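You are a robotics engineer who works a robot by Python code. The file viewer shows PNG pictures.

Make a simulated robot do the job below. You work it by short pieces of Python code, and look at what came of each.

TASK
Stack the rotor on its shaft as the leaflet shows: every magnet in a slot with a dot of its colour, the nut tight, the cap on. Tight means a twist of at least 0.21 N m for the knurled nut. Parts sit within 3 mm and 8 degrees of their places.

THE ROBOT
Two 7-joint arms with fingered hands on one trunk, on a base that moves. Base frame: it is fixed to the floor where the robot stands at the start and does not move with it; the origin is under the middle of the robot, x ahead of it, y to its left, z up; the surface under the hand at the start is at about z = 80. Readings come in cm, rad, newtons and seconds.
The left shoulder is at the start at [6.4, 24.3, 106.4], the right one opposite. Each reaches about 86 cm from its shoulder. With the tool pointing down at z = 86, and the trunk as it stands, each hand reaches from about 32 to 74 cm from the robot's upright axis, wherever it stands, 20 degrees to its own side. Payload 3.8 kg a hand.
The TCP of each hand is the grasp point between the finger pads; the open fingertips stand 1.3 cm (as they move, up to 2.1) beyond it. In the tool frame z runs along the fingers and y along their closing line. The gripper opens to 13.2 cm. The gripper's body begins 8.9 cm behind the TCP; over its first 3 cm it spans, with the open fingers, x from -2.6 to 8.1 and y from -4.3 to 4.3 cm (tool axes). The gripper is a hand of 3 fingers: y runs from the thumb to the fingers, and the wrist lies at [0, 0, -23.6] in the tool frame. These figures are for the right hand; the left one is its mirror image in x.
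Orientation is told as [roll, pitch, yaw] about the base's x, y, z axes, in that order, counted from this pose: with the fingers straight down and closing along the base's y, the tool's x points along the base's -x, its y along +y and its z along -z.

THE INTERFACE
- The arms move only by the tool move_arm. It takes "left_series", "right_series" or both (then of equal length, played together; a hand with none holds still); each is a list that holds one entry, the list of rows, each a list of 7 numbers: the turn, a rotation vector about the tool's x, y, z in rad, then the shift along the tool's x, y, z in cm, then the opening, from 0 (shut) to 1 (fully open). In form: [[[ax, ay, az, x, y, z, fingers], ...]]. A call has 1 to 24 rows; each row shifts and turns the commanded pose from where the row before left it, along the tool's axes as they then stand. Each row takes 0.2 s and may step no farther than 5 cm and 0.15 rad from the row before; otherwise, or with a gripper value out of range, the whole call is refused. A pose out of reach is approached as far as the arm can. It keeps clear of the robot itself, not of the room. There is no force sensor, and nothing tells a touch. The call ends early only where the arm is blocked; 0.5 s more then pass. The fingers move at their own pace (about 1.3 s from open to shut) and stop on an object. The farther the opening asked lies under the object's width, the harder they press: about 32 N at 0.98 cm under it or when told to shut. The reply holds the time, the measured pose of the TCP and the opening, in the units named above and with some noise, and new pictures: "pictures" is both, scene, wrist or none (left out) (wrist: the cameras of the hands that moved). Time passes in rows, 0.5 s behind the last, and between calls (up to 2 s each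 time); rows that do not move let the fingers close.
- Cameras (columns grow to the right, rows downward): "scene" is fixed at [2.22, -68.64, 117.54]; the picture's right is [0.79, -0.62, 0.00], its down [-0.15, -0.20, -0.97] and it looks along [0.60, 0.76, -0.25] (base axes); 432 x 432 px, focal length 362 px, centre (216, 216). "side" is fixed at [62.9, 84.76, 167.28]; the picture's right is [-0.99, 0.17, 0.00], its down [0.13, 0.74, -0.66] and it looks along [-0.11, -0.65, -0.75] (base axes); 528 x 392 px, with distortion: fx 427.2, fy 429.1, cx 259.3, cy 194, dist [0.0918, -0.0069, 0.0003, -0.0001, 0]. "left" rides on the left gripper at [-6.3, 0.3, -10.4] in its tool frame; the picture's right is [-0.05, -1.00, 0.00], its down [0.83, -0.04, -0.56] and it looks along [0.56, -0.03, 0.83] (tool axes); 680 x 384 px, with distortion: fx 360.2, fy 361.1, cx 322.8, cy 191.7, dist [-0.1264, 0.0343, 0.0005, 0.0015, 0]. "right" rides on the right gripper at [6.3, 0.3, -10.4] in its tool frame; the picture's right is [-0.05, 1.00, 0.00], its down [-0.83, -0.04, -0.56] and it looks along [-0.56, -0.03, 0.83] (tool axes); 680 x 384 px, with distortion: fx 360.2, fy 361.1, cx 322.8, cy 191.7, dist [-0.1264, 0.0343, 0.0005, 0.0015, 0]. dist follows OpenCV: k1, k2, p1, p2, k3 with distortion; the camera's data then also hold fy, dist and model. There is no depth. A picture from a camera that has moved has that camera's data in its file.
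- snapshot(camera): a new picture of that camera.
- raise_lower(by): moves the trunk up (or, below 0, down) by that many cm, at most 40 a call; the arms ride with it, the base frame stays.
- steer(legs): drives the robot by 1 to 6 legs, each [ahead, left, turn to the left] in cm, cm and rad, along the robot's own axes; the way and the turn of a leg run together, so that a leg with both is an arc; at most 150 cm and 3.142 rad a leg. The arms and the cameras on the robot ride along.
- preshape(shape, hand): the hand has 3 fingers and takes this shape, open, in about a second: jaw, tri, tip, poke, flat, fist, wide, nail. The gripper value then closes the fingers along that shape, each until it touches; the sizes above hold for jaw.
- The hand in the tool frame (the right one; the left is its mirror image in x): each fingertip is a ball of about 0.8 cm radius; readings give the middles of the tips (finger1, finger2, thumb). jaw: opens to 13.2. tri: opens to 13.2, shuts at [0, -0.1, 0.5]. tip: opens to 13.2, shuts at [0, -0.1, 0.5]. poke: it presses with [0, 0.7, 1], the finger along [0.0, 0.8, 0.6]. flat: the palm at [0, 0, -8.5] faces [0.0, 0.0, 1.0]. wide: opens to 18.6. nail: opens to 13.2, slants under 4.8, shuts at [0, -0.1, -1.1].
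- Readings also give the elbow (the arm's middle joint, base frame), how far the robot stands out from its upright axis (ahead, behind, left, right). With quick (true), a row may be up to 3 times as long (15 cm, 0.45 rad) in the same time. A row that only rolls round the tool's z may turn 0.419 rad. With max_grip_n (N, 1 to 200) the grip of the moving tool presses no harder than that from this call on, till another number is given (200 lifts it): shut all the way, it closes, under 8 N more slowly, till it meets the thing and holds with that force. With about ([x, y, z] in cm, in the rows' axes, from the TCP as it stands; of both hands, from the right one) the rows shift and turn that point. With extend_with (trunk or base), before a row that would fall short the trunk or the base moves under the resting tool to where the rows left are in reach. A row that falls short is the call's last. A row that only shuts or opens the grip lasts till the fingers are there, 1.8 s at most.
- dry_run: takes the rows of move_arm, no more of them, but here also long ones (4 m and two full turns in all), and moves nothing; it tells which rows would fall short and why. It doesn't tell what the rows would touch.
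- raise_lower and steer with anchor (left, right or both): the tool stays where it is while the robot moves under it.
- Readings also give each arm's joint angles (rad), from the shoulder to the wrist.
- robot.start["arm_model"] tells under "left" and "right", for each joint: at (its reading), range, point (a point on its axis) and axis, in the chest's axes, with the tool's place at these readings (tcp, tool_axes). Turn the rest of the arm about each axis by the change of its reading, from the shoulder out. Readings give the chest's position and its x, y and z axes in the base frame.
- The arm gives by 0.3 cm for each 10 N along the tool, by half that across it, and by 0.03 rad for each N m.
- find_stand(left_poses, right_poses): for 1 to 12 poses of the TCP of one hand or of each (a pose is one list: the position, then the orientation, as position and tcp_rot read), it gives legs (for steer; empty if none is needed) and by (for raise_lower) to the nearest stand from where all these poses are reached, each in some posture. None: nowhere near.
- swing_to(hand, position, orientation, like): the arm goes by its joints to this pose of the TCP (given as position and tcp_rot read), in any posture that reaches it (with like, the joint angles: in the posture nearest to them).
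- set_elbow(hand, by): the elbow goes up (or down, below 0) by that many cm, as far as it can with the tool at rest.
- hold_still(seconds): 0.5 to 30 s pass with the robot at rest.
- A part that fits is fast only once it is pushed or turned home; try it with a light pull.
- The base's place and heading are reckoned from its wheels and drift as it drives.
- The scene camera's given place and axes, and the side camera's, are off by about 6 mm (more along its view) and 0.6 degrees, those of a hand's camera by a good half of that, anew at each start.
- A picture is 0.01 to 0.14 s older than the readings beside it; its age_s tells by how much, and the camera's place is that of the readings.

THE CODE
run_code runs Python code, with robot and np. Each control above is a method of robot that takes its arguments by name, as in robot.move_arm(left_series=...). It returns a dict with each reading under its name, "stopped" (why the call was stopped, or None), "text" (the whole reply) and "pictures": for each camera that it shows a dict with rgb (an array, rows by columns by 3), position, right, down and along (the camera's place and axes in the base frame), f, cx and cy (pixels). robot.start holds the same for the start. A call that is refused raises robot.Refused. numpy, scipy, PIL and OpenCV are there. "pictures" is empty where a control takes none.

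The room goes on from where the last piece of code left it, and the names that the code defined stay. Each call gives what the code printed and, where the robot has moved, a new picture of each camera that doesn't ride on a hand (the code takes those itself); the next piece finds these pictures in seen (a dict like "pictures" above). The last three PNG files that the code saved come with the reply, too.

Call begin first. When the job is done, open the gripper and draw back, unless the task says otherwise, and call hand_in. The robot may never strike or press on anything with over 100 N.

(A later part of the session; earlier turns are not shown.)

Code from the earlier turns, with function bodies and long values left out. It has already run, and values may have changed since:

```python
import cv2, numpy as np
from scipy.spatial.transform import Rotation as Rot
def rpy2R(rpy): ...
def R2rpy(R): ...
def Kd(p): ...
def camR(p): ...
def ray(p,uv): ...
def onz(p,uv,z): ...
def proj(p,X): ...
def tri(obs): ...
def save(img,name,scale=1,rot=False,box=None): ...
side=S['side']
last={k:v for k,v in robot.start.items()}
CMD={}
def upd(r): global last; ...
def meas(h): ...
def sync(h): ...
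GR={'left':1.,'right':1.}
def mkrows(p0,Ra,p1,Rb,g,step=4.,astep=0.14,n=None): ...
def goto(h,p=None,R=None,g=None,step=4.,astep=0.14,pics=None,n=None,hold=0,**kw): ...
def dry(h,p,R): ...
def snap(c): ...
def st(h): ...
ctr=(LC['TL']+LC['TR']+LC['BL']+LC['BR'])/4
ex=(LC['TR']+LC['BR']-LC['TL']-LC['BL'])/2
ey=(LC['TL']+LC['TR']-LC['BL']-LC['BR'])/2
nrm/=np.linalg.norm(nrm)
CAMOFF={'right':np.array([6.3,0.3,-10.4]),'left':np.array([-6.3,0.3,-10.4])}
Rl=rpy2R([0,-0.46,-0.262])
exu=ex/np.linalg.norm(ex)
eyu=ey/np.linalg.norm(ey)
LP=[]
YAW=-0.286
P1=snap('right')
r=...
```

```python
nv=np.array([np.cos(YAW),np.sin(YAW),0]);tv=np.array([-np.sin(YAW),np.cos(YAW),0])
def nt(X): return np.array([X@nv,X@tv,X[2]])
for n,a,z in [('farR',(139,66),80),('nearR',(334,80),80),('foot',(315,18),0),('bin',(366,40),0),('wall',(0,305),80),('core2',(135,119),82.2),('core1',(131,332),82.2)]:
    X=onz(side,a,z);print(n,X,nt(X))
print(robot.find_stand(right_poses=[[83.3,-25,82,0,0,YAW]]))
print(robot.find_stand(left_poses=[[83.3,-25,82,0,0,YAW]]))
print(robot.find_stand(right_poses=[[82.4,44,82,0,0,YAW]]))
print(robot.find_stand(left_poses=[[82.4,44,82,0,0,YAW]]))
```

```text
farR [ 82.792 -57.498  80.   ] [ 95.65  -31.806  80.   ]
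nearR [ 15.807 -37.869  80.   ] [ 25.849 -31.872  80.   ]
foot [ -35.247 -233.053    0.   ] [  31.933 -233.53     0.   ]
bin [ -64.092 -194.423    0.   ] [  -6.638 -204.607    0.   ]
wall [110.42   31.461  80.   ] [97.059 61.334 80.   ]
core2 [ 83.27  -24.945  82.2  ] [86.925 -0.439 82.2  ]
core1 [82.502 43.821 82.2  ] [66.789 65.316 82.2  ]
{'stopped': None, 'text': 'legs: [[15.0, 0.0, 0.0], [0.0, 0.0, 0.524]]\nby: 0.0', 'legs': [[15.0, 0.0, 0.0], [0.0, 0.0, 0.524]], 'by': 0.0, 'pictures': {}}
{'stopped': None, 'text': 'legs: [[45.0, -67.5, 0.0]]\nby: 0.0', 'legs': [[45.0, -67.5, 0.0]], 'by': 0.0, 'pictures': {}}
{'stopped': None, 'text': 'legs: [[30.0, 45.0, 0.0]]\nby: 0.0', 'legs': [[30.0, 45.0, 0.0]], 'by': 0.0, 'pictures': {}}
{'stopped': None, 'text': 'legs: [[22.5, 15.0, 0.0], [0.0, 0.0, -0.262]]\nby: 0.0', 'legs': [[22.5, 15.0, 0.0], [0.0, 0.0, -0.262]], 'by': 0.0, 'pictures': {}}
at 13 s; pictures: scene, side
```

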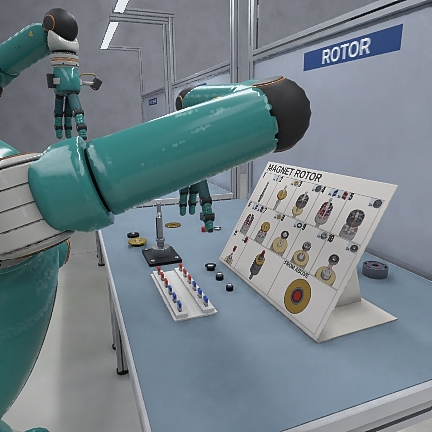

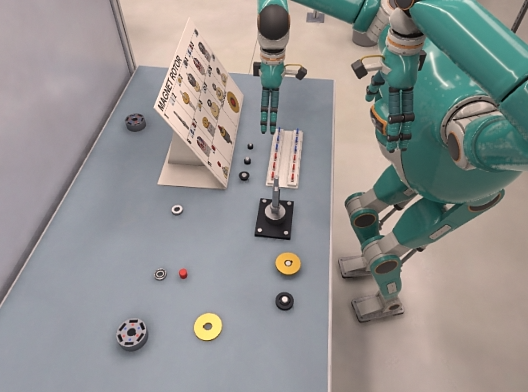

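```python
RW=Rot.from_euler('z',YAW).as_matrix()
def W(n,t=None,z=None):
    if t is None: return RW@np.array(n,float)
    return RW@np.array([n,t,z],float)
def RT(yaw=0,pitch=0,roll=0): return RW@rpy2R([roll,pitch,yaw])
def nt(X): return np.array(X)@RW
def base():
    x,y,h=last['robot x, y, heading'];print('base n,t',nt([x,y,0])[:2],'heading rel',h-YAW,'out',last['stands out'],'chest',nt(last['chest position']),last['trunk travel left (down, up)'])
def drive(legs):
    r=upd(robot.steer(legs=legs));sync('left');sync('right');base();return r
goto('right',[36,-20,108],[0,0,0],step=3,astep=0.08)
r=drive([[0,0,YAW-0.002],[0,33,0]])
print(r['text'])
for k,p in r['pictures'].items(): print(k,{a:b for a,b in p.items() if a!='rgb'})
```

```text
base n,t [-0.332 32.288] heading rel -0.0010000000000000009 out [40.3, 28.0, 54.7, 53.5] chest [  3.968  32.656 107.39 ] [-37.6, 10.6]
t: 19.1
left_position: [43.42, 45.92, 114.5]
left_tcp_rot: [0.0, -0.003, -0.283]
left_width: 13.19
left_shape: jaw
left_fingertips: [[-1.17, 7.46, 0.48], [1.19, 7.4, 0.54], [-0.01, -7.54, 0.38]]
left_joint angles: [0.257, 2.264, 1.073, 1.984, -0.62, 1.852, -0.482]
left_elbow: [36.34, 72.98, 127.8]
right_position: [37.98, 2.08, 107.9]
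right_tcp_rot: [0.001, -0.002, -0.288]
right_width: 13.18
right_shape: jaw
right_fingertips: [[1.25, 7.4, 0.48], [-1.14, 7.41, 0.48], [0.05, -7.49, 0.38]]
right_joint angles: [2.285, 1.433, -1.045, 2.114, 2.204, -1.869, -0.227]
right_elbow: [22.12, -21.09, 121.11]
trunk travel left (down, up): [-37.6, 10.6]
robot x, y, heading: [8.79, 31.07, -0.287]
stands out: [40.3, 28.0, 54.7, 53.5]
chest position: [13.02, 30.21, 107.39]
chest axes: [[0.8573, -0.2513, -0.4494], [0.2814, 0.9596, 0.0003], [0.4311, -0.1267, 0.8934]]
scene {'position': array([  2.22, -68.64, 117.54]), 'right': array([ 0.787, -0.616,  0.   ]), 'down': array([-0.155, -0.198, -0.968]), 'along': array([ 0.597,  0.762, -0.252]), 'f': 362.4, 'cx': 216.0, 'cy': 216.0, 'age_s': 0.04}
at 19 s; pictures: scene, side
```

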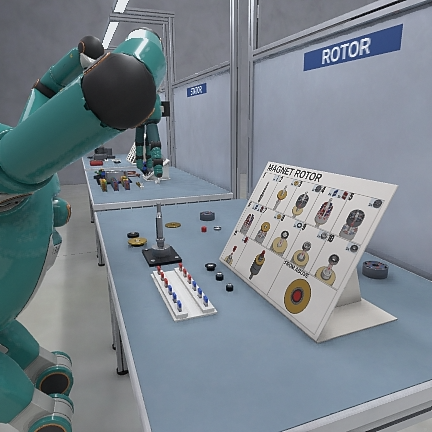

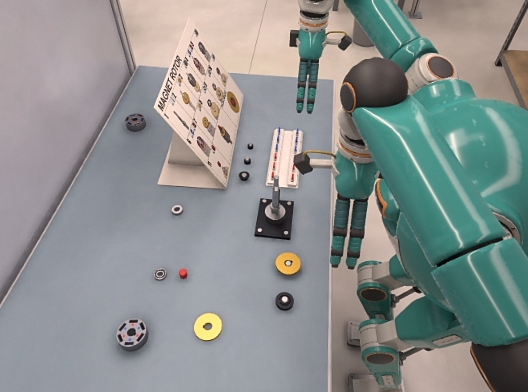

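```python
def toolpose(p,h):
    pass
def shot(h,tag=None):
    p=snap(h); p=dict(p); p['tcp']=meas(h); p['h']=h; p['w']=last[h+'_width']; p['tips']=np.array(last[h+'_fingertips']); p['cmd']=CMD[h]; p['q']=list(last[h+'_joint angles'])
    return p
CAMAX={'right':np.array([-0.555,-0.029,0.831]),'left':np.array([0.555,-0.029,0.831])}
def lookpose(h,T,d,R):
    cam=W(T)-d*(R@CAMAX[h]); return cam-R@CAMOFF[h]
def go(h,P,R=None,**k):
    return goto(h,None if P is None else W(P),R,**k)
def pos(h): return nt(CMD[h][0])
V=[]
for yaw in (0.7,0,-0.7):
    R=RT(yaw)
    tcp=lookpose('right',[41,31,90],25,R)
    print(nt(tcp),dry('right',tcp,R)['text'][:200])
    goto('right',tcp,R,step=3,astep=0.1,hold=1)
    st('right')
    p=shot('right');V.append(p);save(p,f'v{len(V)}.png',2,rot=True)
```

```text
[ 34.933  26.445 100.375] every row is in reach
right fingertips at the last pose, as now bent (base frame): [[36.9, 21.8, 99.9], [39.1, 22.8, 99.9], [44.0, 8.7, 100.0]]
right [40.89, 15.53, 100.52] [-0.002, -0.006, 0.412] w 13.18 q [2.203, 0.977, -1.07, 2.145, 2.007, -1.719, -0.539] elb [34.56, -13.37, 118.52]
[ 33.425  31.425 100.375] every row is in reach
right fingertips at the last pose, as now bent (base frame): [[41.8, 28.2, 100.0], [44.1, 27.5, 100.0], [38.8, 13.5, 100.1]]
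right [40.77, 20.66, 100.47] [-0.001, 0.0, -0.286] w 13.18 q [2.335, 0.848, -1.206, 2.086, 2.032, -1.607, 0.22] elb [36.5, -8.77, 121.79]
[ 35.48   36.205 100.375] every row is in reach
right fingertips at the last pose, as now bent (base frame): [[49.7, 29.8, 100.0], [51.0, 27.8, 100.0], [38.0, 20.6, 100.1]]
right [44.15, 24.92, 100.48] [-0.002, 0.003, -0.983] w 13.18 q [2.456, 0.73, -1.339, 1.902, 2.056, -1.539, 0.84] elb [37.28, -4.32, 123.73]
at 25 s; pictures: scene, side, v1.png, v2.png, v3.png
```

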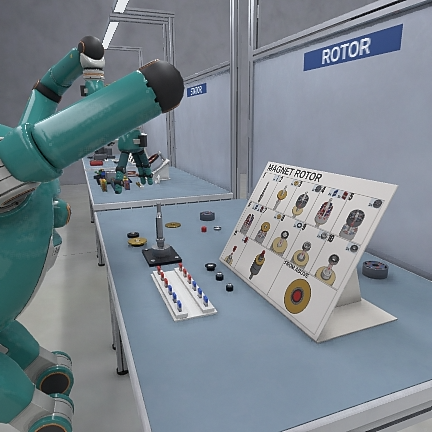

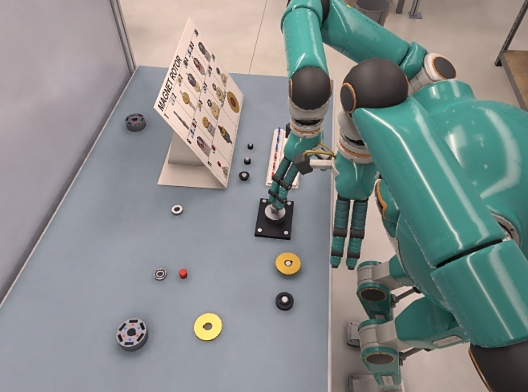

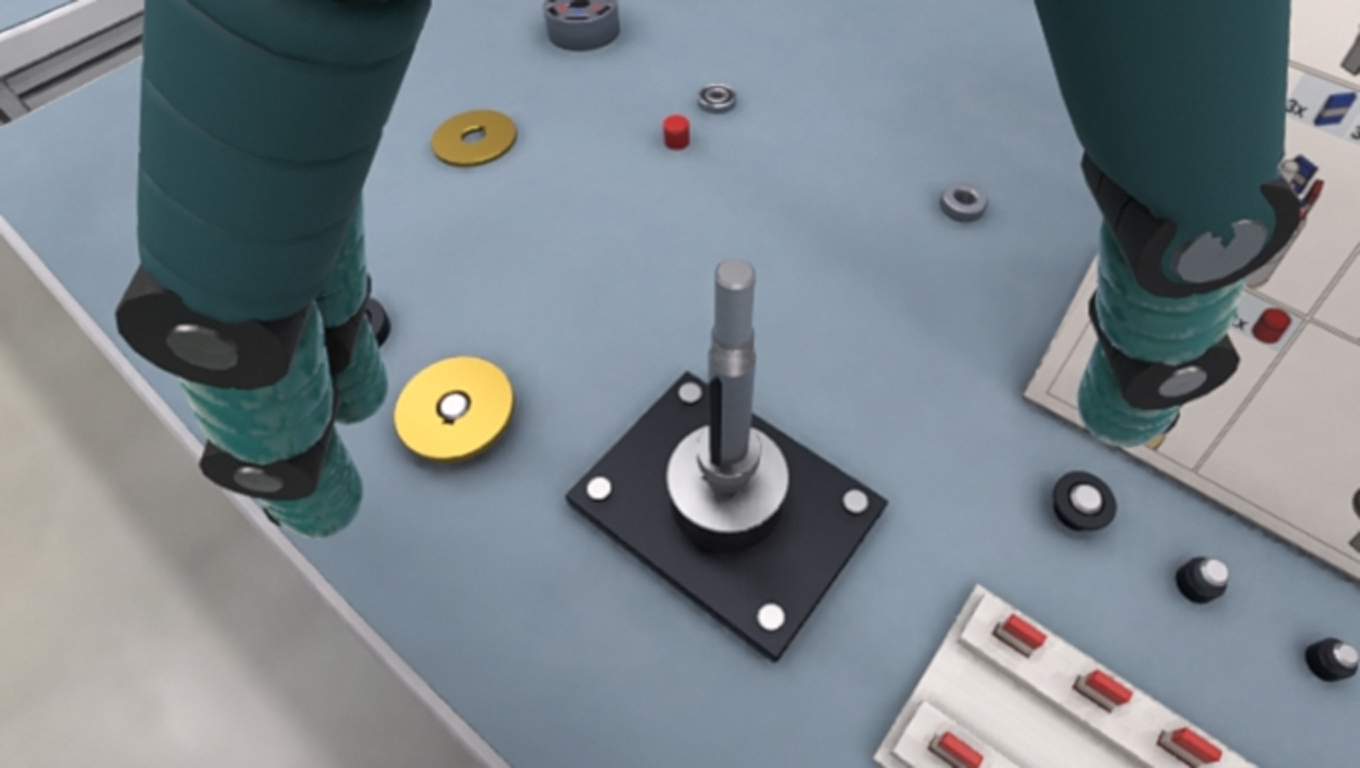

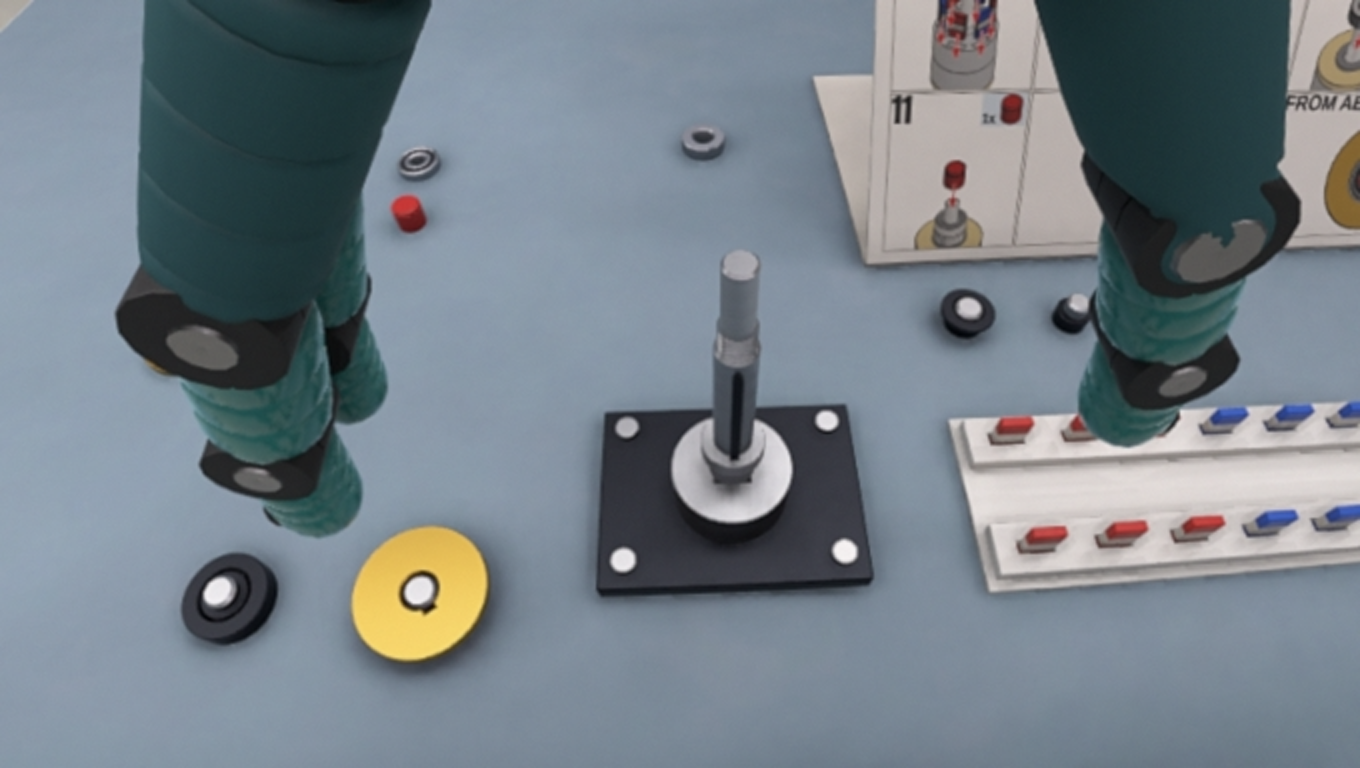

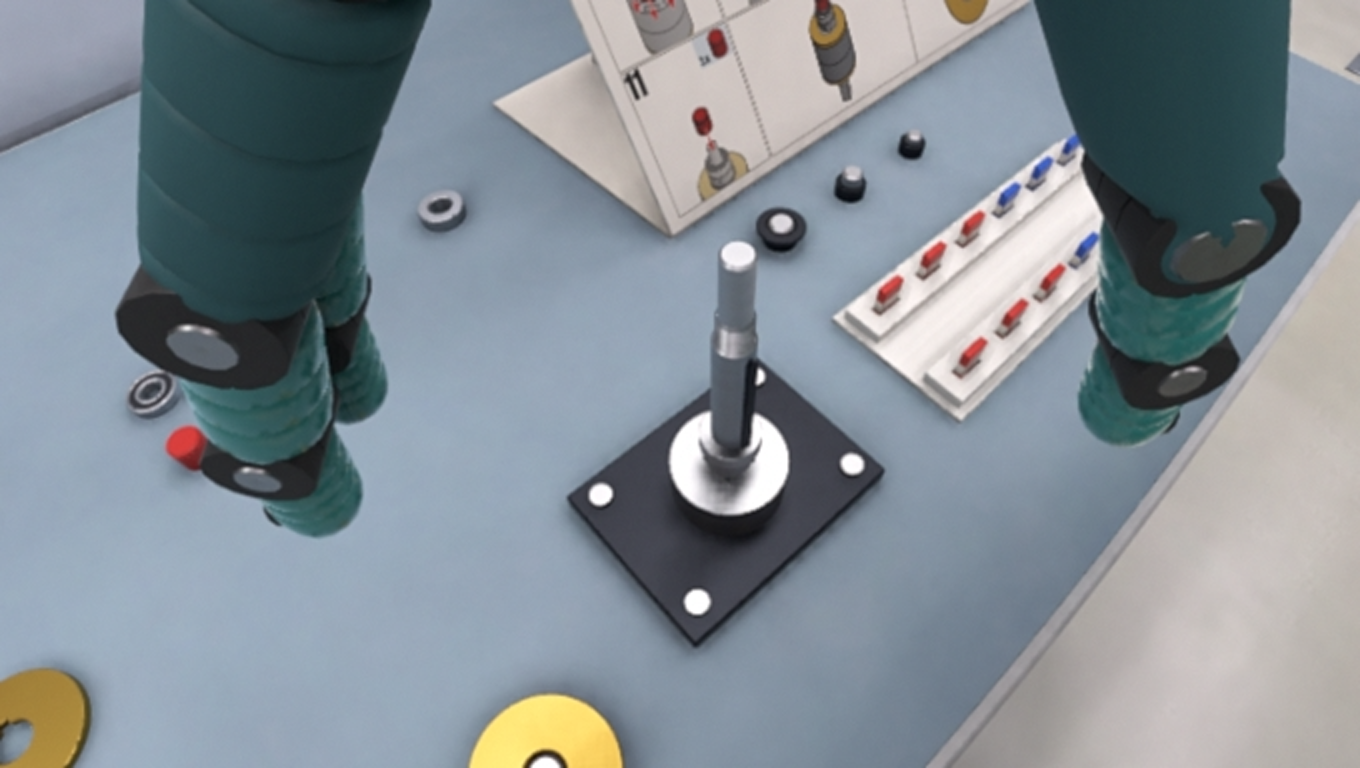

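```python
print(dry('left',W(22,76,112),RT(0))['text'][:100])
go('left',[22,76,112],RT(0))
def calibview(h,T,d,yaw,pitch,roll,V):
    R=RW@Rot.from_euler('z',yaw).as_matrix()@rpy2R([roll,pitch,0])
    tcp=lookpose(h,T,d,R)
    low=min((tcp+R@np.array([0,s*7.5,0.5]))[2] for s in(-1,1))-0.8
    if low<97.5:
        tcp=lookpose(h,T,d+(97.5-low)/abs((R@CAMAX[h])[2]),R)
    t=dry(h,tcp,R)['text']
    if not t.startswith('every'):
        print('skip',yaw,pitch,roll,t[:300]);return
    goto(h,tcp,R,step=3,astep=0.12,hold=2)
    p=shot(h);V.append(p);print(len(V),yaw,pitch,roll,nt(tcp),p['q'])
for a in [(-1.4,0,0),(-2.1,0,0),(-2.1,0.3,0),(-1.4,0.35,0),(-0.7,0.3,0.2),(0,0.4,0),(0,-0.2,0),(0.7,0.3,-0.2),(1.4,0,0),(1.4,0.35,0),(2.1,0,0),(2.8,0,0),(2.8,0.3,0)]:
    calibview('right',[41,31,86],28,*a,V)
def mosaic(ims,cols,name,scale=1):
    ims=[i['rgb'][::-1,::-1] if isinstance(i,dict) else i for i in ims]
    while len(ims)%cols: ims.append(np.zeros_like(ims[0]))
    save(np.vstack([np.hstack(ims[i:i+cols]) for i in range(0,len(ims),cols)]),name,scale)
mosaic(V[3:],3,'m.png',0.8)
```

```text
every row is in reach
left fingertips at the last pose, as now bent (base frame): [[45.7, 73.4, 111.
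4 -1.4 0 0 [39.934 40.193 98.868] [2.491, 0.606, -1.48, 1.674, 2.053, -1.473, 1.393]
5 -2.1 0 0 [46.107 38.718 98.868] [2.508, 0.611, -1.6, 1.496, 2.091, -1.461, 1.876]
6 -2.1 0.3 0 [ 43.979  35.079 101.024] [2.527, 0.951, -1.566, 1.932, 1.967, -1.173, 2.019]
7 -1.4 0.35 0 [ 40.779  35.292 101.256] [2.368, 0.983, -1.389, 1.908, 2.114, -1.243, 1.253]
8 -0.7 0.3 0.2 [ 35.798  32.695 100.876] [2.271, 1.068, -1.251, 2.1, 2.1, -1.276, 0.714]
9 0 0.4 0 [ 37.5    31.512 101.45 ] [2.222, 0.782, -1.215, 1.655, 2.26, -1.78, -0.096]
10 0 -0.2 0 [27.36  31.595 98.79 ] [2.496, 0.782, -1.23, 2.363, 1.953, -1.504, 0.567]
11 0.7 0.3 -0.2 [ 35.106  30.034 100.682] [2.45, 0.675, -1.398, 1.817, 2.159, -1.838, -0.634]
12 1.4 0 0 [38.925 21.981 98.868] [2.253, 1.155, -1.258, 2.117, 1.991, -1.623, -1.484]
13 1.4 0.35 0 [ 39.77   26.882 101.256] [2.468, 0.764, -1.475, 1.773, 2.091, -1.847, -1.461]
14 2.1 0 0 [45.223 22.765 98.868] [2.276, 1.079, -1.361, 1.88, 1.948, -1.616, -2.356]
skip 2.8 0 0 right hand would fall short: row 5 (row 5: joint 7 at its end (1 is at the shoulder); short by 0.4 cm and 0.052 rad; another posture of the arm reaches the last pose; with extend_with the robot looks for a place from which the rows are in reach)
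right fingertips at the last pose, as now bent (base f
15 2.8 0.3 0 [ 45.563  28.834 101.024] [2.375, 0.871, -1.353, 1.929, 1.731, -1.669, -2.803]
at 48 s; pictures: scene, side, m.png
```

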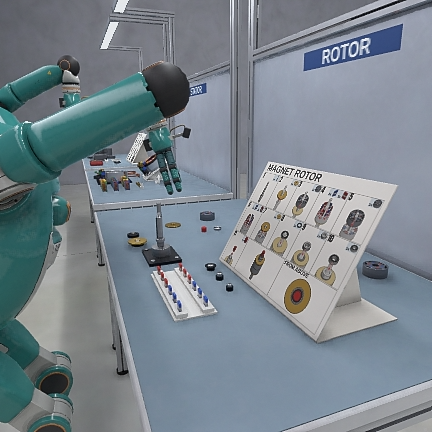

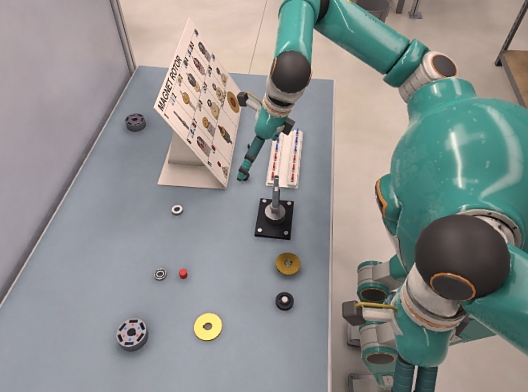

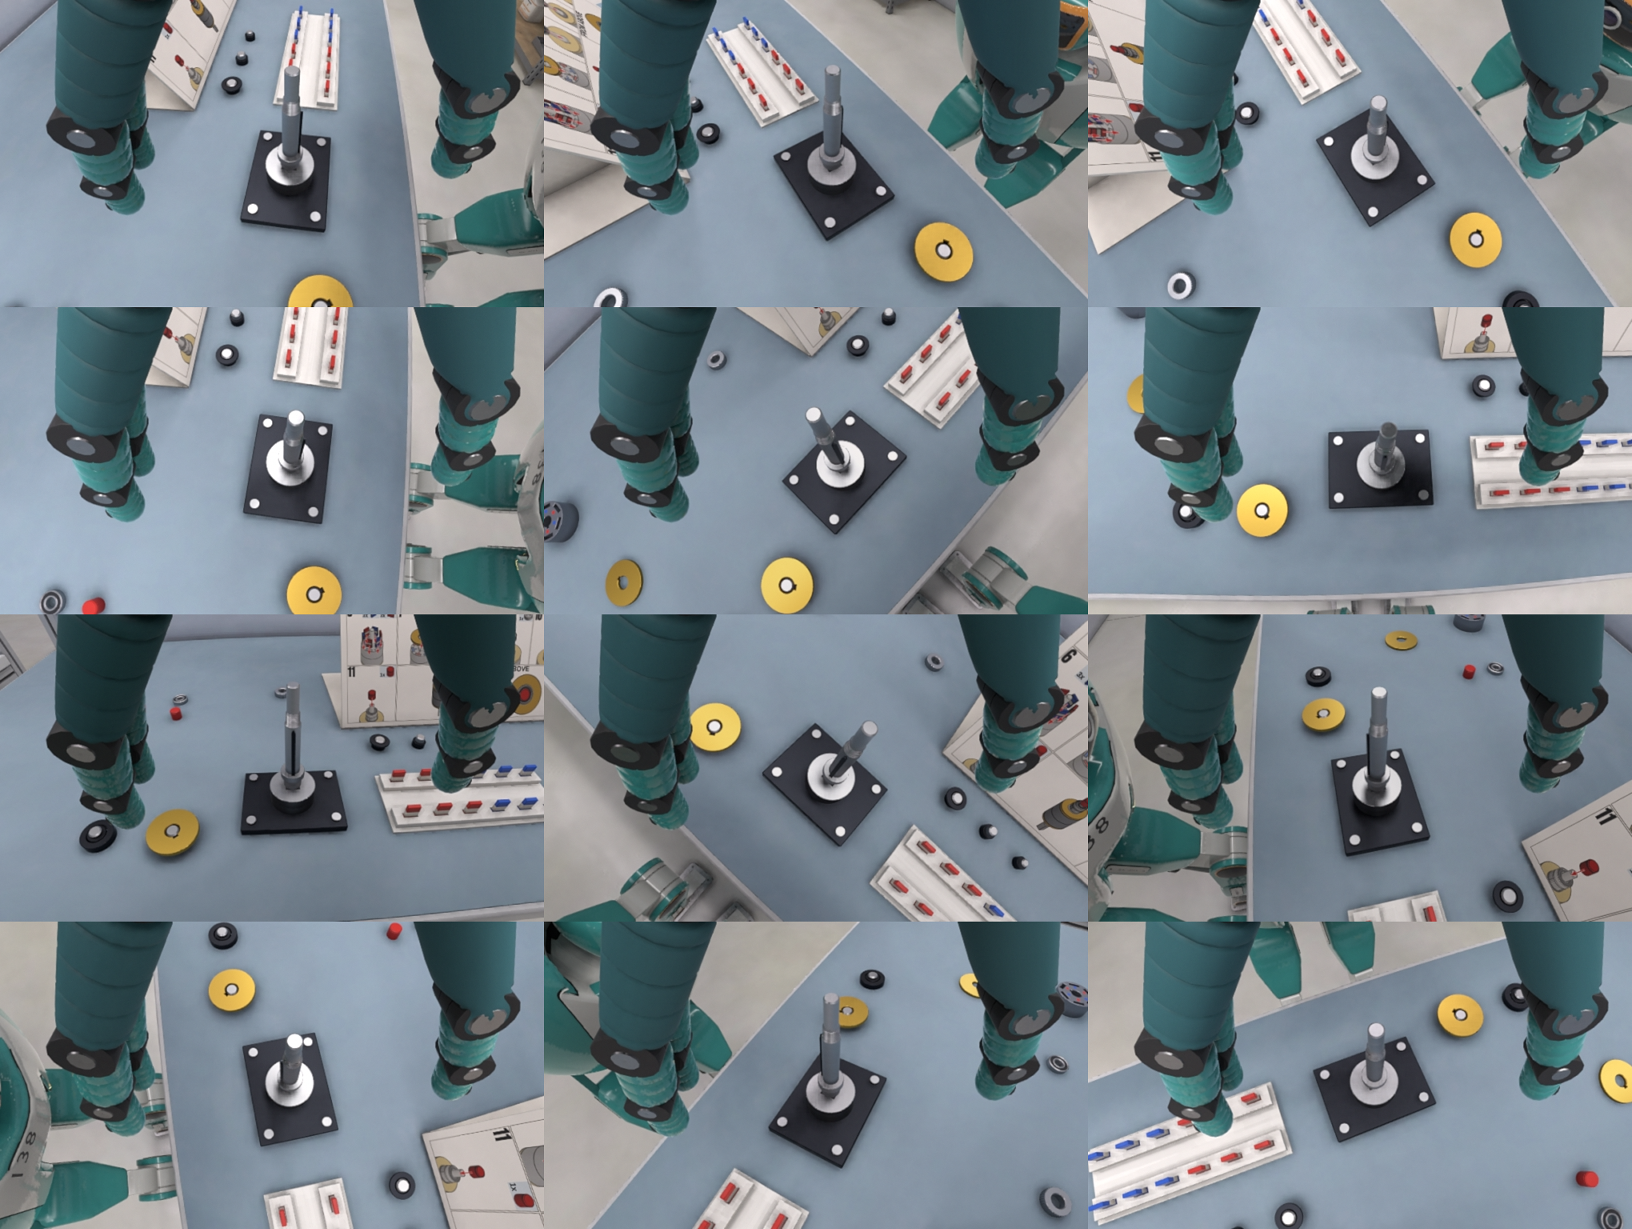

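```python
goto('right',W(38,24,103),RT(1.4),astep=0.12)
goto('right',W(36,24,103),RT(0),astep=0.12)
def U(x,y,s=2,box=(0,0,680,384)):
    return np.array([box[2]-1-((x+0.5)/s-0.5), box[3]-1-((y+0.5)/s-0.5)])
clicks={0:[(690,392),(598,488),(771,617),(855,501)],1:[(627,428),(623,560),(845,551),(827,420)],2:[(601,494),(697,602),(852,464),None]}
SC=[]
for j in range(4):
    X,e=tri([(V[i],U(*clicks[i][j])) for i in clicks if clicks[i][j]]);SC.append(X);print(nt(X),e)
SC=np.array(SC)
from scipy import ndimage as ndi
def blobc(p,uv,rad=9):
    g=p['rgb'].astype(float).mean(2)
    u,v=int(round(uv[0])),int(round(uv[1]));R=rad+8
    if u<R or v<R or u>=680-R or v>=384-R: return None
    sub=g[v-R:v+R+1,u-R:u+R+1]
    sub=cv2.resize(sub,None,fx=4,fy=4,interpolation=cv2.INTER_CUBIC)
    yy,xx=np.mgrid[:sub.shape[0],:sub.shape[1]];c=(sub.shape[0]-1)/2
    rr=np.hypot(xx-c,yy-c)/4
    hi=np.percentile(sub[rr<3],50);lo=np.percentile(sub[rr<rad+3],10)
    if hi-lo<40: return None
    lab,n=ndi.label(sub>(hi+lo)/2)
    l=lab[int(c),int(c)]
    if l==0: return None
    m=lab==l
    if (rr[m]>rad+3).any(): return None
    return np.array([(xx[m].mean()-c)/4+u,(yy[m].mean()-c)/4+v]),m.sum()/16
OBS=[]
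for i,p in enumerate(V):
    for j in range(4):
        uv=proj(p,SC[j]);b=blobc(p,uv)
        if b is not None: OBS.append((i,j,b[0]));print(i,j,b[0]-uv,round(b[1]),end=' | ')
    print()
```

```text
[44.181 34.792 81.871] [array([ 1.3, -2.5]), array([0.5, 1.1]), array([0.9, 1.6])]
[37.744 34.912 81.908] [array([ 1.6, -2.7]), array([0.7, 1. ]), array([1.1, 1.9])]
[37.602 25.575 81.991] [array([ 1.7, -3.3]), array([1. , 1.2]), array([1.1, 1.8])]
[43.949 25.481 82.265] [array([ 0.7, -1.9]), array([0.5, 1.8])]
0 0 [-1.067  2.536] 83 | 0 1 [-1.86  2.86] 98 | 0 2 [-1.537  3.615] 127 | 0 3 [-0.758  2.173] 101 | 
1 0 [-0.252 -0.554] 88 | 1 1 [-0.586 -0.813] 116 | 1 2 [-0.829 -1.079] 112 | 1 3 [-0.314 -1.839] 86 | 
2 0 [-0.56  -1.563] 100 | 2 1 [-1.088 -1.682] 128 | 2 2 [-0.987 -1.53 ] 94 | 




7 0 [-0.966 -3.219] 98 | 7 1 [-1.388 -2.866] 116 | 7 2 [-1.043 -2.628] 107 | 7 3 [-0.611 -3.615] 94 | 
8 0 [0.793 1.346] 101 | 8 1 [0.319 1.816] 113 | 8 2 [0.916 1.894] 125 | 8 3 [1.503 1.587] 102 | 
9 0 [ 0.668 -1.82 ] 69 | 9 1 [ 0.297 -2.039] 96 | 9 2 [ 0.122 -2.435] 94 | 9 3 [ 0.651 -3.716] 76 | 
10 0 [0.791 5.474] 117 | 10 2 [0.504 5.621] 125 | 10 3 [1.244 5.24 ] 113 |
at 54 s; pictures: scene, side
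```

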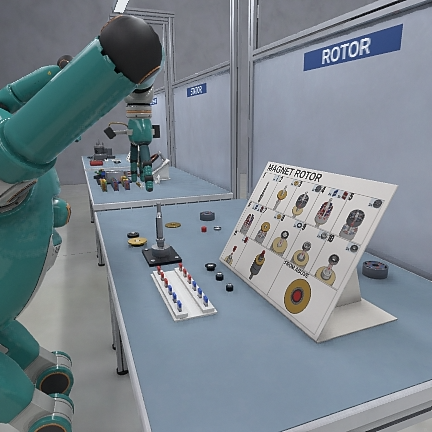

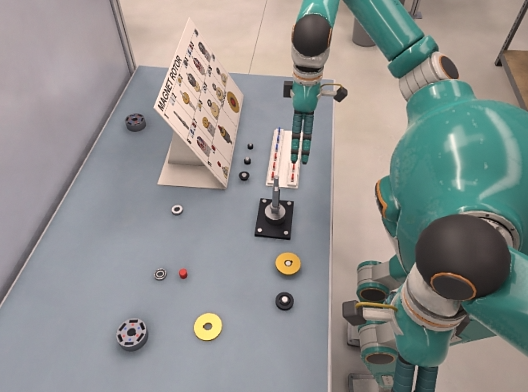

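```python
from scipy.optimize import least_squares
def corr(p,x):
    q=dict(p);M=camR(p)
    M2=Rot.from_rotvec(x[:3]).as_matrix()@M
    q['position']=np.array(p['position'])+M.T@x[3:6]
    q['right'],q['down'],q['along']=M2
    return q
def camtool(p):
    pm,Rm=p['tcp'];return Rm.T@(p['position']-pm),camR(p)@Rm
ct=np.array([camtool(p)[0] for p in V]);cr=Rot.from_matrix([camtool(p)[1] for p in V]);crm=cr.mean()
print(ct.mean(0),ct.std(0),(cr*crm.inv()).as_rotvec().std(0)*1000)
print(np.c_[ct-ct.mean(0),(cr*crm.inv()).as_rotvec()*1000])
NOM={'right':(ct.mean(0),crm.as_matrix())}
def fromtcp(p,key='tcp'):
    q=dict(p);pm,Rm=p[key];t,M=NOM[p['h']]
    q['position']=pm+Rm@t;q['right'],q['down'],q['along']=M@Rm.T;return q
def BA(Vs,OBS,SC,x0=None):
    def f(x):
        Q=[corr(p,x) for p in Vs];X=x[6:].reshape(-1,3)
        return np.concatenate([proj(Q[i],X[j])-uv for i,j,uv in OBS]+[x[:3]/0.02*0.3,x[3:6]/0.5*0.3])
    s=least_squares(f,np.r_[np.zeros(6) if x0 is None else x0,SC.ravel()],loss='soft_l1',f_scale=0.7)
    return s.x[:6],s.x[6:].reshape(-1,3),f(s.x)[:-6].reshape(-1,2)
def detect(V,x,SC):
    O=[]
    for i,p in enumerate(V):
        for j in range(len(SC)):
            uv=proj(corr(p,x),SC[j]);b=blobc(p,uv)
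            if b is not None and b[1]>50: O.append((i,j,b[0]))
    return O
for it in range(3):
    x,SC,res=BA(V,OBS,SC);OBS=detect(V,x,SC);print(len(OBS),x,res.std(0))
for name,Vs in [('cam',V),('tcp',[fromtcp(p) for p in V]),('cmd',[fromtcp(p,'cmd') for p in V])]:
    x_,S_,res=BA(Vs,OBS,SC);print(name,x_,res.std(0));print(nt(S_))
    for i in range(len(V)):
        m=[k for k,o in enumerate(OBS) if o[0]==i]
        print('  ',i,len(m),res[m].mean(0) if m else None,end='')
    print()
```

```text
[  6.249   0.242 -10.36 ] [0.095 0.117 0.074] [1.37  1.38  1.494]
[[-0.106 -0.051  0.133 -0.608  0.939  0.454]
 [ 0.009  0.044 -0.06  -0.821 -0.115 -1.628]
 [-0.186 -0.065 -0.022  1.421 -0.124  0.839]
 [-0.03   0.058  0.07  -1.053  0.307  1.832]
 [ 0.035  0.209  0.085  0.734  3.261 -0.015]
 [-0.009  0.201  0.052  1.598 -0.238  1.962]
 [-0.04  -0.077 -0.047 -0.354  1.431 -1.243]
 [-0.036  0.022 -0.03   1.369 -0.477 -0.828]
 [-0.011  0.054 -0.096 -0.26   0.959 -1.965]
 [-0.106 -0.101  0.092 -1.248 -1.07   0.155]
 [-0.022  0.099 -0.073  0.392  0.684  0.267]
 [ 0.067 -0.104 -0.065 -0.741 -0.338  2.826]
 [ 0.107 -0.244 -0.096 -2.069 -1.151  0.366]
 [ 0.124 -0.084 -0.016 -1.52  -0.947 -0.128]
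 [ 0.203  0.038  0.074  3.159 -3.119 -2.895]]
56 [ 0.006 -0.003 -0.018  0.305 -0.409 -0.389] [0.389 0.714]
56 [-0.001  0.006 -0.008  0.649 -0.145 -0.87 ] [0.78  0.646]
56 [-0.001  0.006 -0.008  0.65  -0.144 -0.869] [0.78  0.646]
cam [-0.001  0.006 -0.008  0.65  -0.144 -0.869] [0.78  0.646]
[[44.448 35.437 81.096]
 [37.706 35.59  81.153]
 [37.49  25.796 81.114]
 [44.244 25.64  81.066]]
   0 4 [-0.368  0.118]   1 4 [0.597 0.945]   2 3 [ 0.043 -1.454]   3 4 [0.799 0.318]   4 3 [-0.358 -0.293]   5 3 [-0.547  0.229]   6 4 [ 2.162 -0.129]   7 4 [-0.668  0.151]   8 4 [-0.136 -0.084]   9 4 [-0.261 -0.1  ]   10 4 [-0.855 -1.138]   11 4 [ 0.087 -0.528]   12 4 [0.96  0.922]   13 3 [0.274 0.662]   14 4 [-0.282 -0.148]
tcp [ 0.003 -0.003  0.001  0.349 -0.247 -0.223] [0.645 0.311]
[[44.229 35.418 81.394]
 [37.672 35.493 81.407]
 [37.574 25.945 81.362]
 [44.132 25.876 81.376]]
   0 4 [-0.074  0.059]   1 4 [1.865 0.021]   2 3 [-0.503  0.098]   3 4 [ 0.518 -0.202]   4 3 [-0.325 -0.307]   5 3 [0.286 0.609]   6 4 [-0.177 -0.221]   7 4 [-0.412  0.203]   8 4 [ 0.275 -0.37 ]   9 4 [-0.468  0.208]   10 4 [ 0.313 -0.38 ]   11 4 [-0.217 -0.074]   12 4 [-0.818  0.369]   13 3 [0.028 0.582]   14 4 [ 0.556 -0.221]
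cmd [ 0.005 -0.018  0.03  -0.078 -0.385 -1.109] [0.676 0.633]
[[44.246 35.595 80.989]
 [37.466 35.46  81.002]
 [37.654 25.591 81.015]
 [44.435 25.721 81.002]]
   0 4 [-0.159  1.41 ]   1 4 [ 0.51 -0.26]   2 3 [-0.004 -1.319]   3 4 [-0.467  0.303]   4 3 [0.335 0.079]   5 3 [-0.637 -0.444]   6 4 [0.114 0.384]   7 4 [-1.363 -0.172]   8 4 [0.217 0.213]   9 4 [-0.208  0.369]   10 4 [1.428 0.191]   11 4 [-0.679  0.371]   12 4 [ 0.283 -0.768]   13 3 [-0.27  -0.151]   14 4 [ 0.787 -0.654]
at 54 s; pictures: none, as the robot has not moved
```

```python
xR,SCt,_=BA([fromtcp(p) for p in V],OBS,SC)
A0=np.array([35,31,100.]);T=[]
def rec(tag):
    p=shot('right');T.append(p)
    q=corr(fromtcp(p),xR)
    uv=np.array([blobc(p,proj(q,X))[0] for X in SCt])
    # image-derived shift of the camera, in the plane, against commanded pose
    qc=corr(fromtcp(p,'cmd'),xR)
    d=nt(SCt-onz(qc,uv,SCt[:,2].mean())).mean(0)
    qq=corr(p,xR)
    cam_d=nt(SCt-onz(qc,proj(qq,SCt),SCt[:,2].mean())).mean(0)
    tcp_d=nt(SCt-onz(qc,proj(q,SCt),SCt[:,2].mean())).mean(0)
    print(f'{tag:8s} img',d[:2],'cam',cam_d[:2],'tcp',tcp_d[:2],'| tcp-cmd',nt(p['tcp'][0]-p['cmd'][0]),'rot',Rot.from_matrix(p['tcp'][1]@p['cmd'][1].T).as_rotvec()*1000)
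go('right',A0,RT(0),hold=1);rec('A')
upd(robot.hold_still(seconds=2));rec('A 2s')
upd(robot.hold_still(seconds=10));rec('A 10s')
for d in ([3,0,0],[-3,0,0],[0,3,0],[0,-3,0],[0,0,4]):
    go('right',A0+d);go('right',A0,hold=1);rec(str(d))
for k in range(1,5):
    go('right',A0+[0,0.05*k,0],hold=1);rec('t+%.2f'%(0.05*k))
for k in range(1,5):
    go('right',A0+[0.05*k,0.2,0],hold=1);rec('n+%.2f'%(0.05*k))
```

```text
A        img [-0.015 -0.091] cam [-0.042 -0.18 ] tcp [ 0.056 -0.193] | tcp-cmd [-0.025 -0.212  0.14 ] rot [ 0.678 -1.241  1.   ]
A 2s     img [ 0.014 -0.061] cam [-0.017 -0.142] tcp [ 0.067 -0.142] | tcp-cmd [-0.018 -0.2    0.15 ] rot [ 2.597 -1.804  1.001]
A 10s    img [ 0.013 -0.059] cam [-0.022 -0.14 ] tcp [ 0.067 -0.142] | tcp-cmd [-0.018 -0.2    0.15 ] rot [ 2.597 -1.804  1.001]
[3, 0, 0] img [ 0.09  -0.002] cam [ 0.18  -0.083] tcp [ 0.18  -0.061] | tcp-cmd [ 0.115 -0.088  0.05 ] rot [ 0.397 -2.2    2.001]
[-3, 0, 0] img [0.032 0.032] cam [ 0.137 -0.048] tcp [-0.025  0.056] | tcp-cmd [-0.086  0.03   0.09 ] rot [ 0.679 -1.241  2.   ]
[0, 3, 0] img [0.074 0.101] cam [0.105 0.104] tcp [0.096 0.18 ] | tcp-cmd [0.023 0.156 0.12 ] rot [ 0.679 -1.241  2.   ]
[0, -3, 0] img [0.135 0.016] cam [ 0.24 -0.  ] tcp [ 0.2   -0.005] | tcp-cmd [ 0.077 -0.026  0.24 ] rot [ 0.679 -1.241  2.   ]
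[0, 0, 4] img [0.09  0.012] cam [0.055 0.062] tcp [ 0.092 -0.005] | tcp-cmd [-0.008  0.012  0.18 ] rot [-1.241 -0.679  1.999]
t+0.05   img [ 0.086 -0.032] cam [0.045 0.016] tcp [ 0.073 -0.018] | tcp-cmd [-0.017 -0.041  0.16 ] rot [ 0.679 -1.241  2.   ]
t+0.10   img [0.092 0.02 ] cam [0.07  0.123] tcp [ 0.163 -0.013] | tcp-cmd [ 0.039 -0.033  0.24 ] rot [ 0.679 -1.241  2.   ]
t+0.15   img [ 0.079 -0.034] cam [0.058 0.062] tcp [ 0.152 -0.075] | tcp-cmd [ 0.032 -0.095  0.23 ] rot [ 0.679 -1.241  2.   ]
t+0.20   img [0.008 0.024] cam [ 0.172 -0.075] tcp [0.04  0.036] | tcp-cmd [-0.068  0.054  0.2  ] rot [-1.241 -0.679  1.999]
n+0.05   img [0.064 0.03 ] cam [0.079 0.048] tcp [0.185 0.052] | tcp-cmd [0.086 0.031 0.18 ] rot [ 0.679 -1.241  2.   ]
n+0.10   img [0.014 0.011] cam [0.025 0.032] tcp [0.133 0.043] | tcp-cmd [0.039 0.022 0.17 ] rot [ 0.679 -1.241  2.   ]
n+0.15   img [ 0.057 -0.017] cam [ 0.183 -0.155] tcp [ 0.06  -0.026] | tcp-cmd [ 0.021 -0.052  0.04 ] rot [ 0.679 -1.241  2.   ]
n+0.20   img [ 0.008 -0.029] cam [ 0.139 -0.158] tcp [ 0.009 -0.035] | tcp-cmd [-0.026 -0.062  0.03 ] rot [ 0.679 -1.241  2.   ]
at 79 s; pictures: scene, side
```

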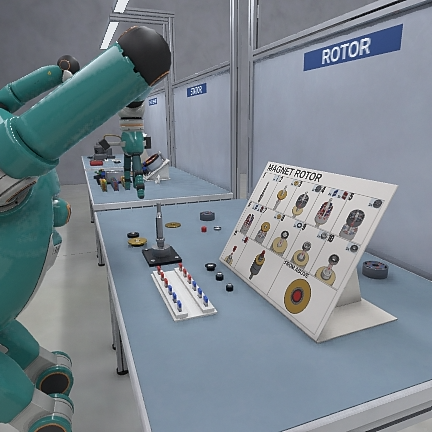

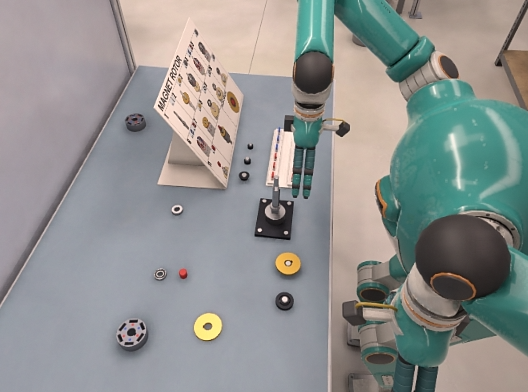

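```python
go('right',[36,24,104],RT(0))
def shape(h,s):
    r=upd(robot.preshape(shape=s,hand=h));GR[h]=1.;return r
def grip(h,g,**k):
    r=upd(robot.move_arm(**{h+'_series':[[[0,0,0,0,0,0,float(g)]]]},**k));GR[h]=g;return r
F={}
for s in ['jaw','tri','tip','nail']:
    shape('right',s)
    for g in [1,0.7,0.45,0.3,0.2,0.1,0.0]:
        grip('right',g,max_grip_n=10)
        p=shot('right');F[s,g]=p
        print(s,g,last['right_width'],last['right_fingertips'])
mosaic([F[s,g] for s in ['jaw','tri','tip','nail'] for g in [0.45,0.2,0.1]],3,'m.png',0.9)
```

```text
jaw 1 13.18 [[1.25, 7.4, 0.48], [-1.14, 7.41, 0.48], [0.05, -7.49, 0.38]]
jaw 0.7 9.13 [[1.26, 5.27, 0.5], [-1.1, 5.31, 0.53], [-0.01, -5.52, 0.45]]
jaw 0.45 5.57 [[1.16, 3.51, 0.49], [-1.21, 3.53, 0.56], [-0.06, -3.68, 0.42]]
jaw 0.3 3.93 [[1.17, 2.84, 0.51], [-1.25, 2.8, 0.54], [-0.03, -2.91, 0.46]]
jaw 0.2 2.69 [[1.16, 2.09, 0.48], [-1.23, 2.02, 0.54], [0.02, -2.26, 0.39]]
jaw 0.1 1.23 [[1.18, 0.91, 0.28], [-1.18, 0.94, 0.28], [-0.01, -0.93, 0.14]]
jaw 0.0 0.0 [[1.24, 0.48, 0.46], [-1.25, 0.43, 0.45], [-0.06, -0.68, 0.3]]
tri 1 13.18 [[1.21, 7.36, 0.47], [-1.21, 7.4, 0.53], [0.01, -7.53, 0.4]]
tri 0.7 9.09 [[1.18, 5.36, 0.46], [-1.15, 5.29, 0.54], [-0.04, -5.51, 0.35]]
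tri 0.45 5.59 [[1.18, 3.49, 0.55], [-1.18, 3.49, 0.51], [0.03, -3.74, 0.37]]
tri 0.3 3.77 [[1.22, 2.68, 0.45], [-1.16, 2.59, 0.47], [-0.02, -2.68, 0.49]]
tri 0.2 2.56 [[1.23, 2.07, 0.55], [-1.24, 2.1, 0.56], [-0.04, -2.0, 0.46]]
tri 0.1 1.28 [[1.23, 1.1, 0.34], [-1.25, 1.21, 0.41], [-0.03, -1.09, 0.16]]
tri 0.0 0.0 [[1.18, 0.28, 0.38], [-1.19, 0.29, 0.37], [0.03, -0.39, 0.23]]
tip 1 13.14 [[1.24, 7.43, 0.48], [-1.23, 7.45, 0.49], [0.03, -7.61, 0.34]]
tip 0.7 9.1 [[1.09, 5.32, 0.62], [-1.23, 5.3, 0.57], [0.02, -5.54, 0.46]]
tip 0.45 5.55 [[1.17, 3.42, 0.51], [-1.18, 3.51, 0.49], [0.09, -3.73, 0.47]]
tip 0.3 3.79 [[1.23, 2.85, 0.48], [-1.26, 2.77, 0.59], [-0.02, -2.94, 0.46]]
tip 0.2 2.66 [[1.18, 2.19, 0.42], [-1.21, 2.2, 0.54], [0.02, -2.14, 0.38]]
tip 0.1 1.38 [[1.19, 1.09, 0.38], [-1.23, 1.19, 0.46], [-0.03, -1.09, 0.22]]
tip 0.0 0.0 [[1.19, 0.4, 0.42], [-1.2, 0.4, 0.35], [-0.05, -0.35, 0.32]]
nail 1 13.07 [[1.19, 7.43, 0.52], [-1.21, 7.42, 0.46], [0.01, -7.49, 0.4]]
nail 0.7 9.04 [[1.2, 5.32, 0.52], [-1.21, 5.3, 0.6], [-0.01, -5.46, 0.44]]
nail 0.45 6.02 [[1.17, 3.54, -0.3], [-1.21, 3.54, -0.31], [0.02, -3.54, -0.32]]
nail 0.3 4.1 [[1.24, 2.82, -1.05], [-1.22, 2.84, -1.11], [-0.01, -2.86, -1.26]]
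nail 0.2 2.7 [[1.13, 2.11, -1.14], [-1.27, 2.07, -1.15], [0.02, -2.25, -1.16]]
nail 0.1 1.37 [[1.14, 1.49, -1.15], [-1.22, 1.43, -1.15], [0.0, -1.49, -1.14]]
nail 0.0 0.0 [[1.23, 0.44, -1.13], [-1.19, 0.47, -1.14], [0.0, -0.68, -1.16]]
at 116 s; pictures: scene, side, m.png
```

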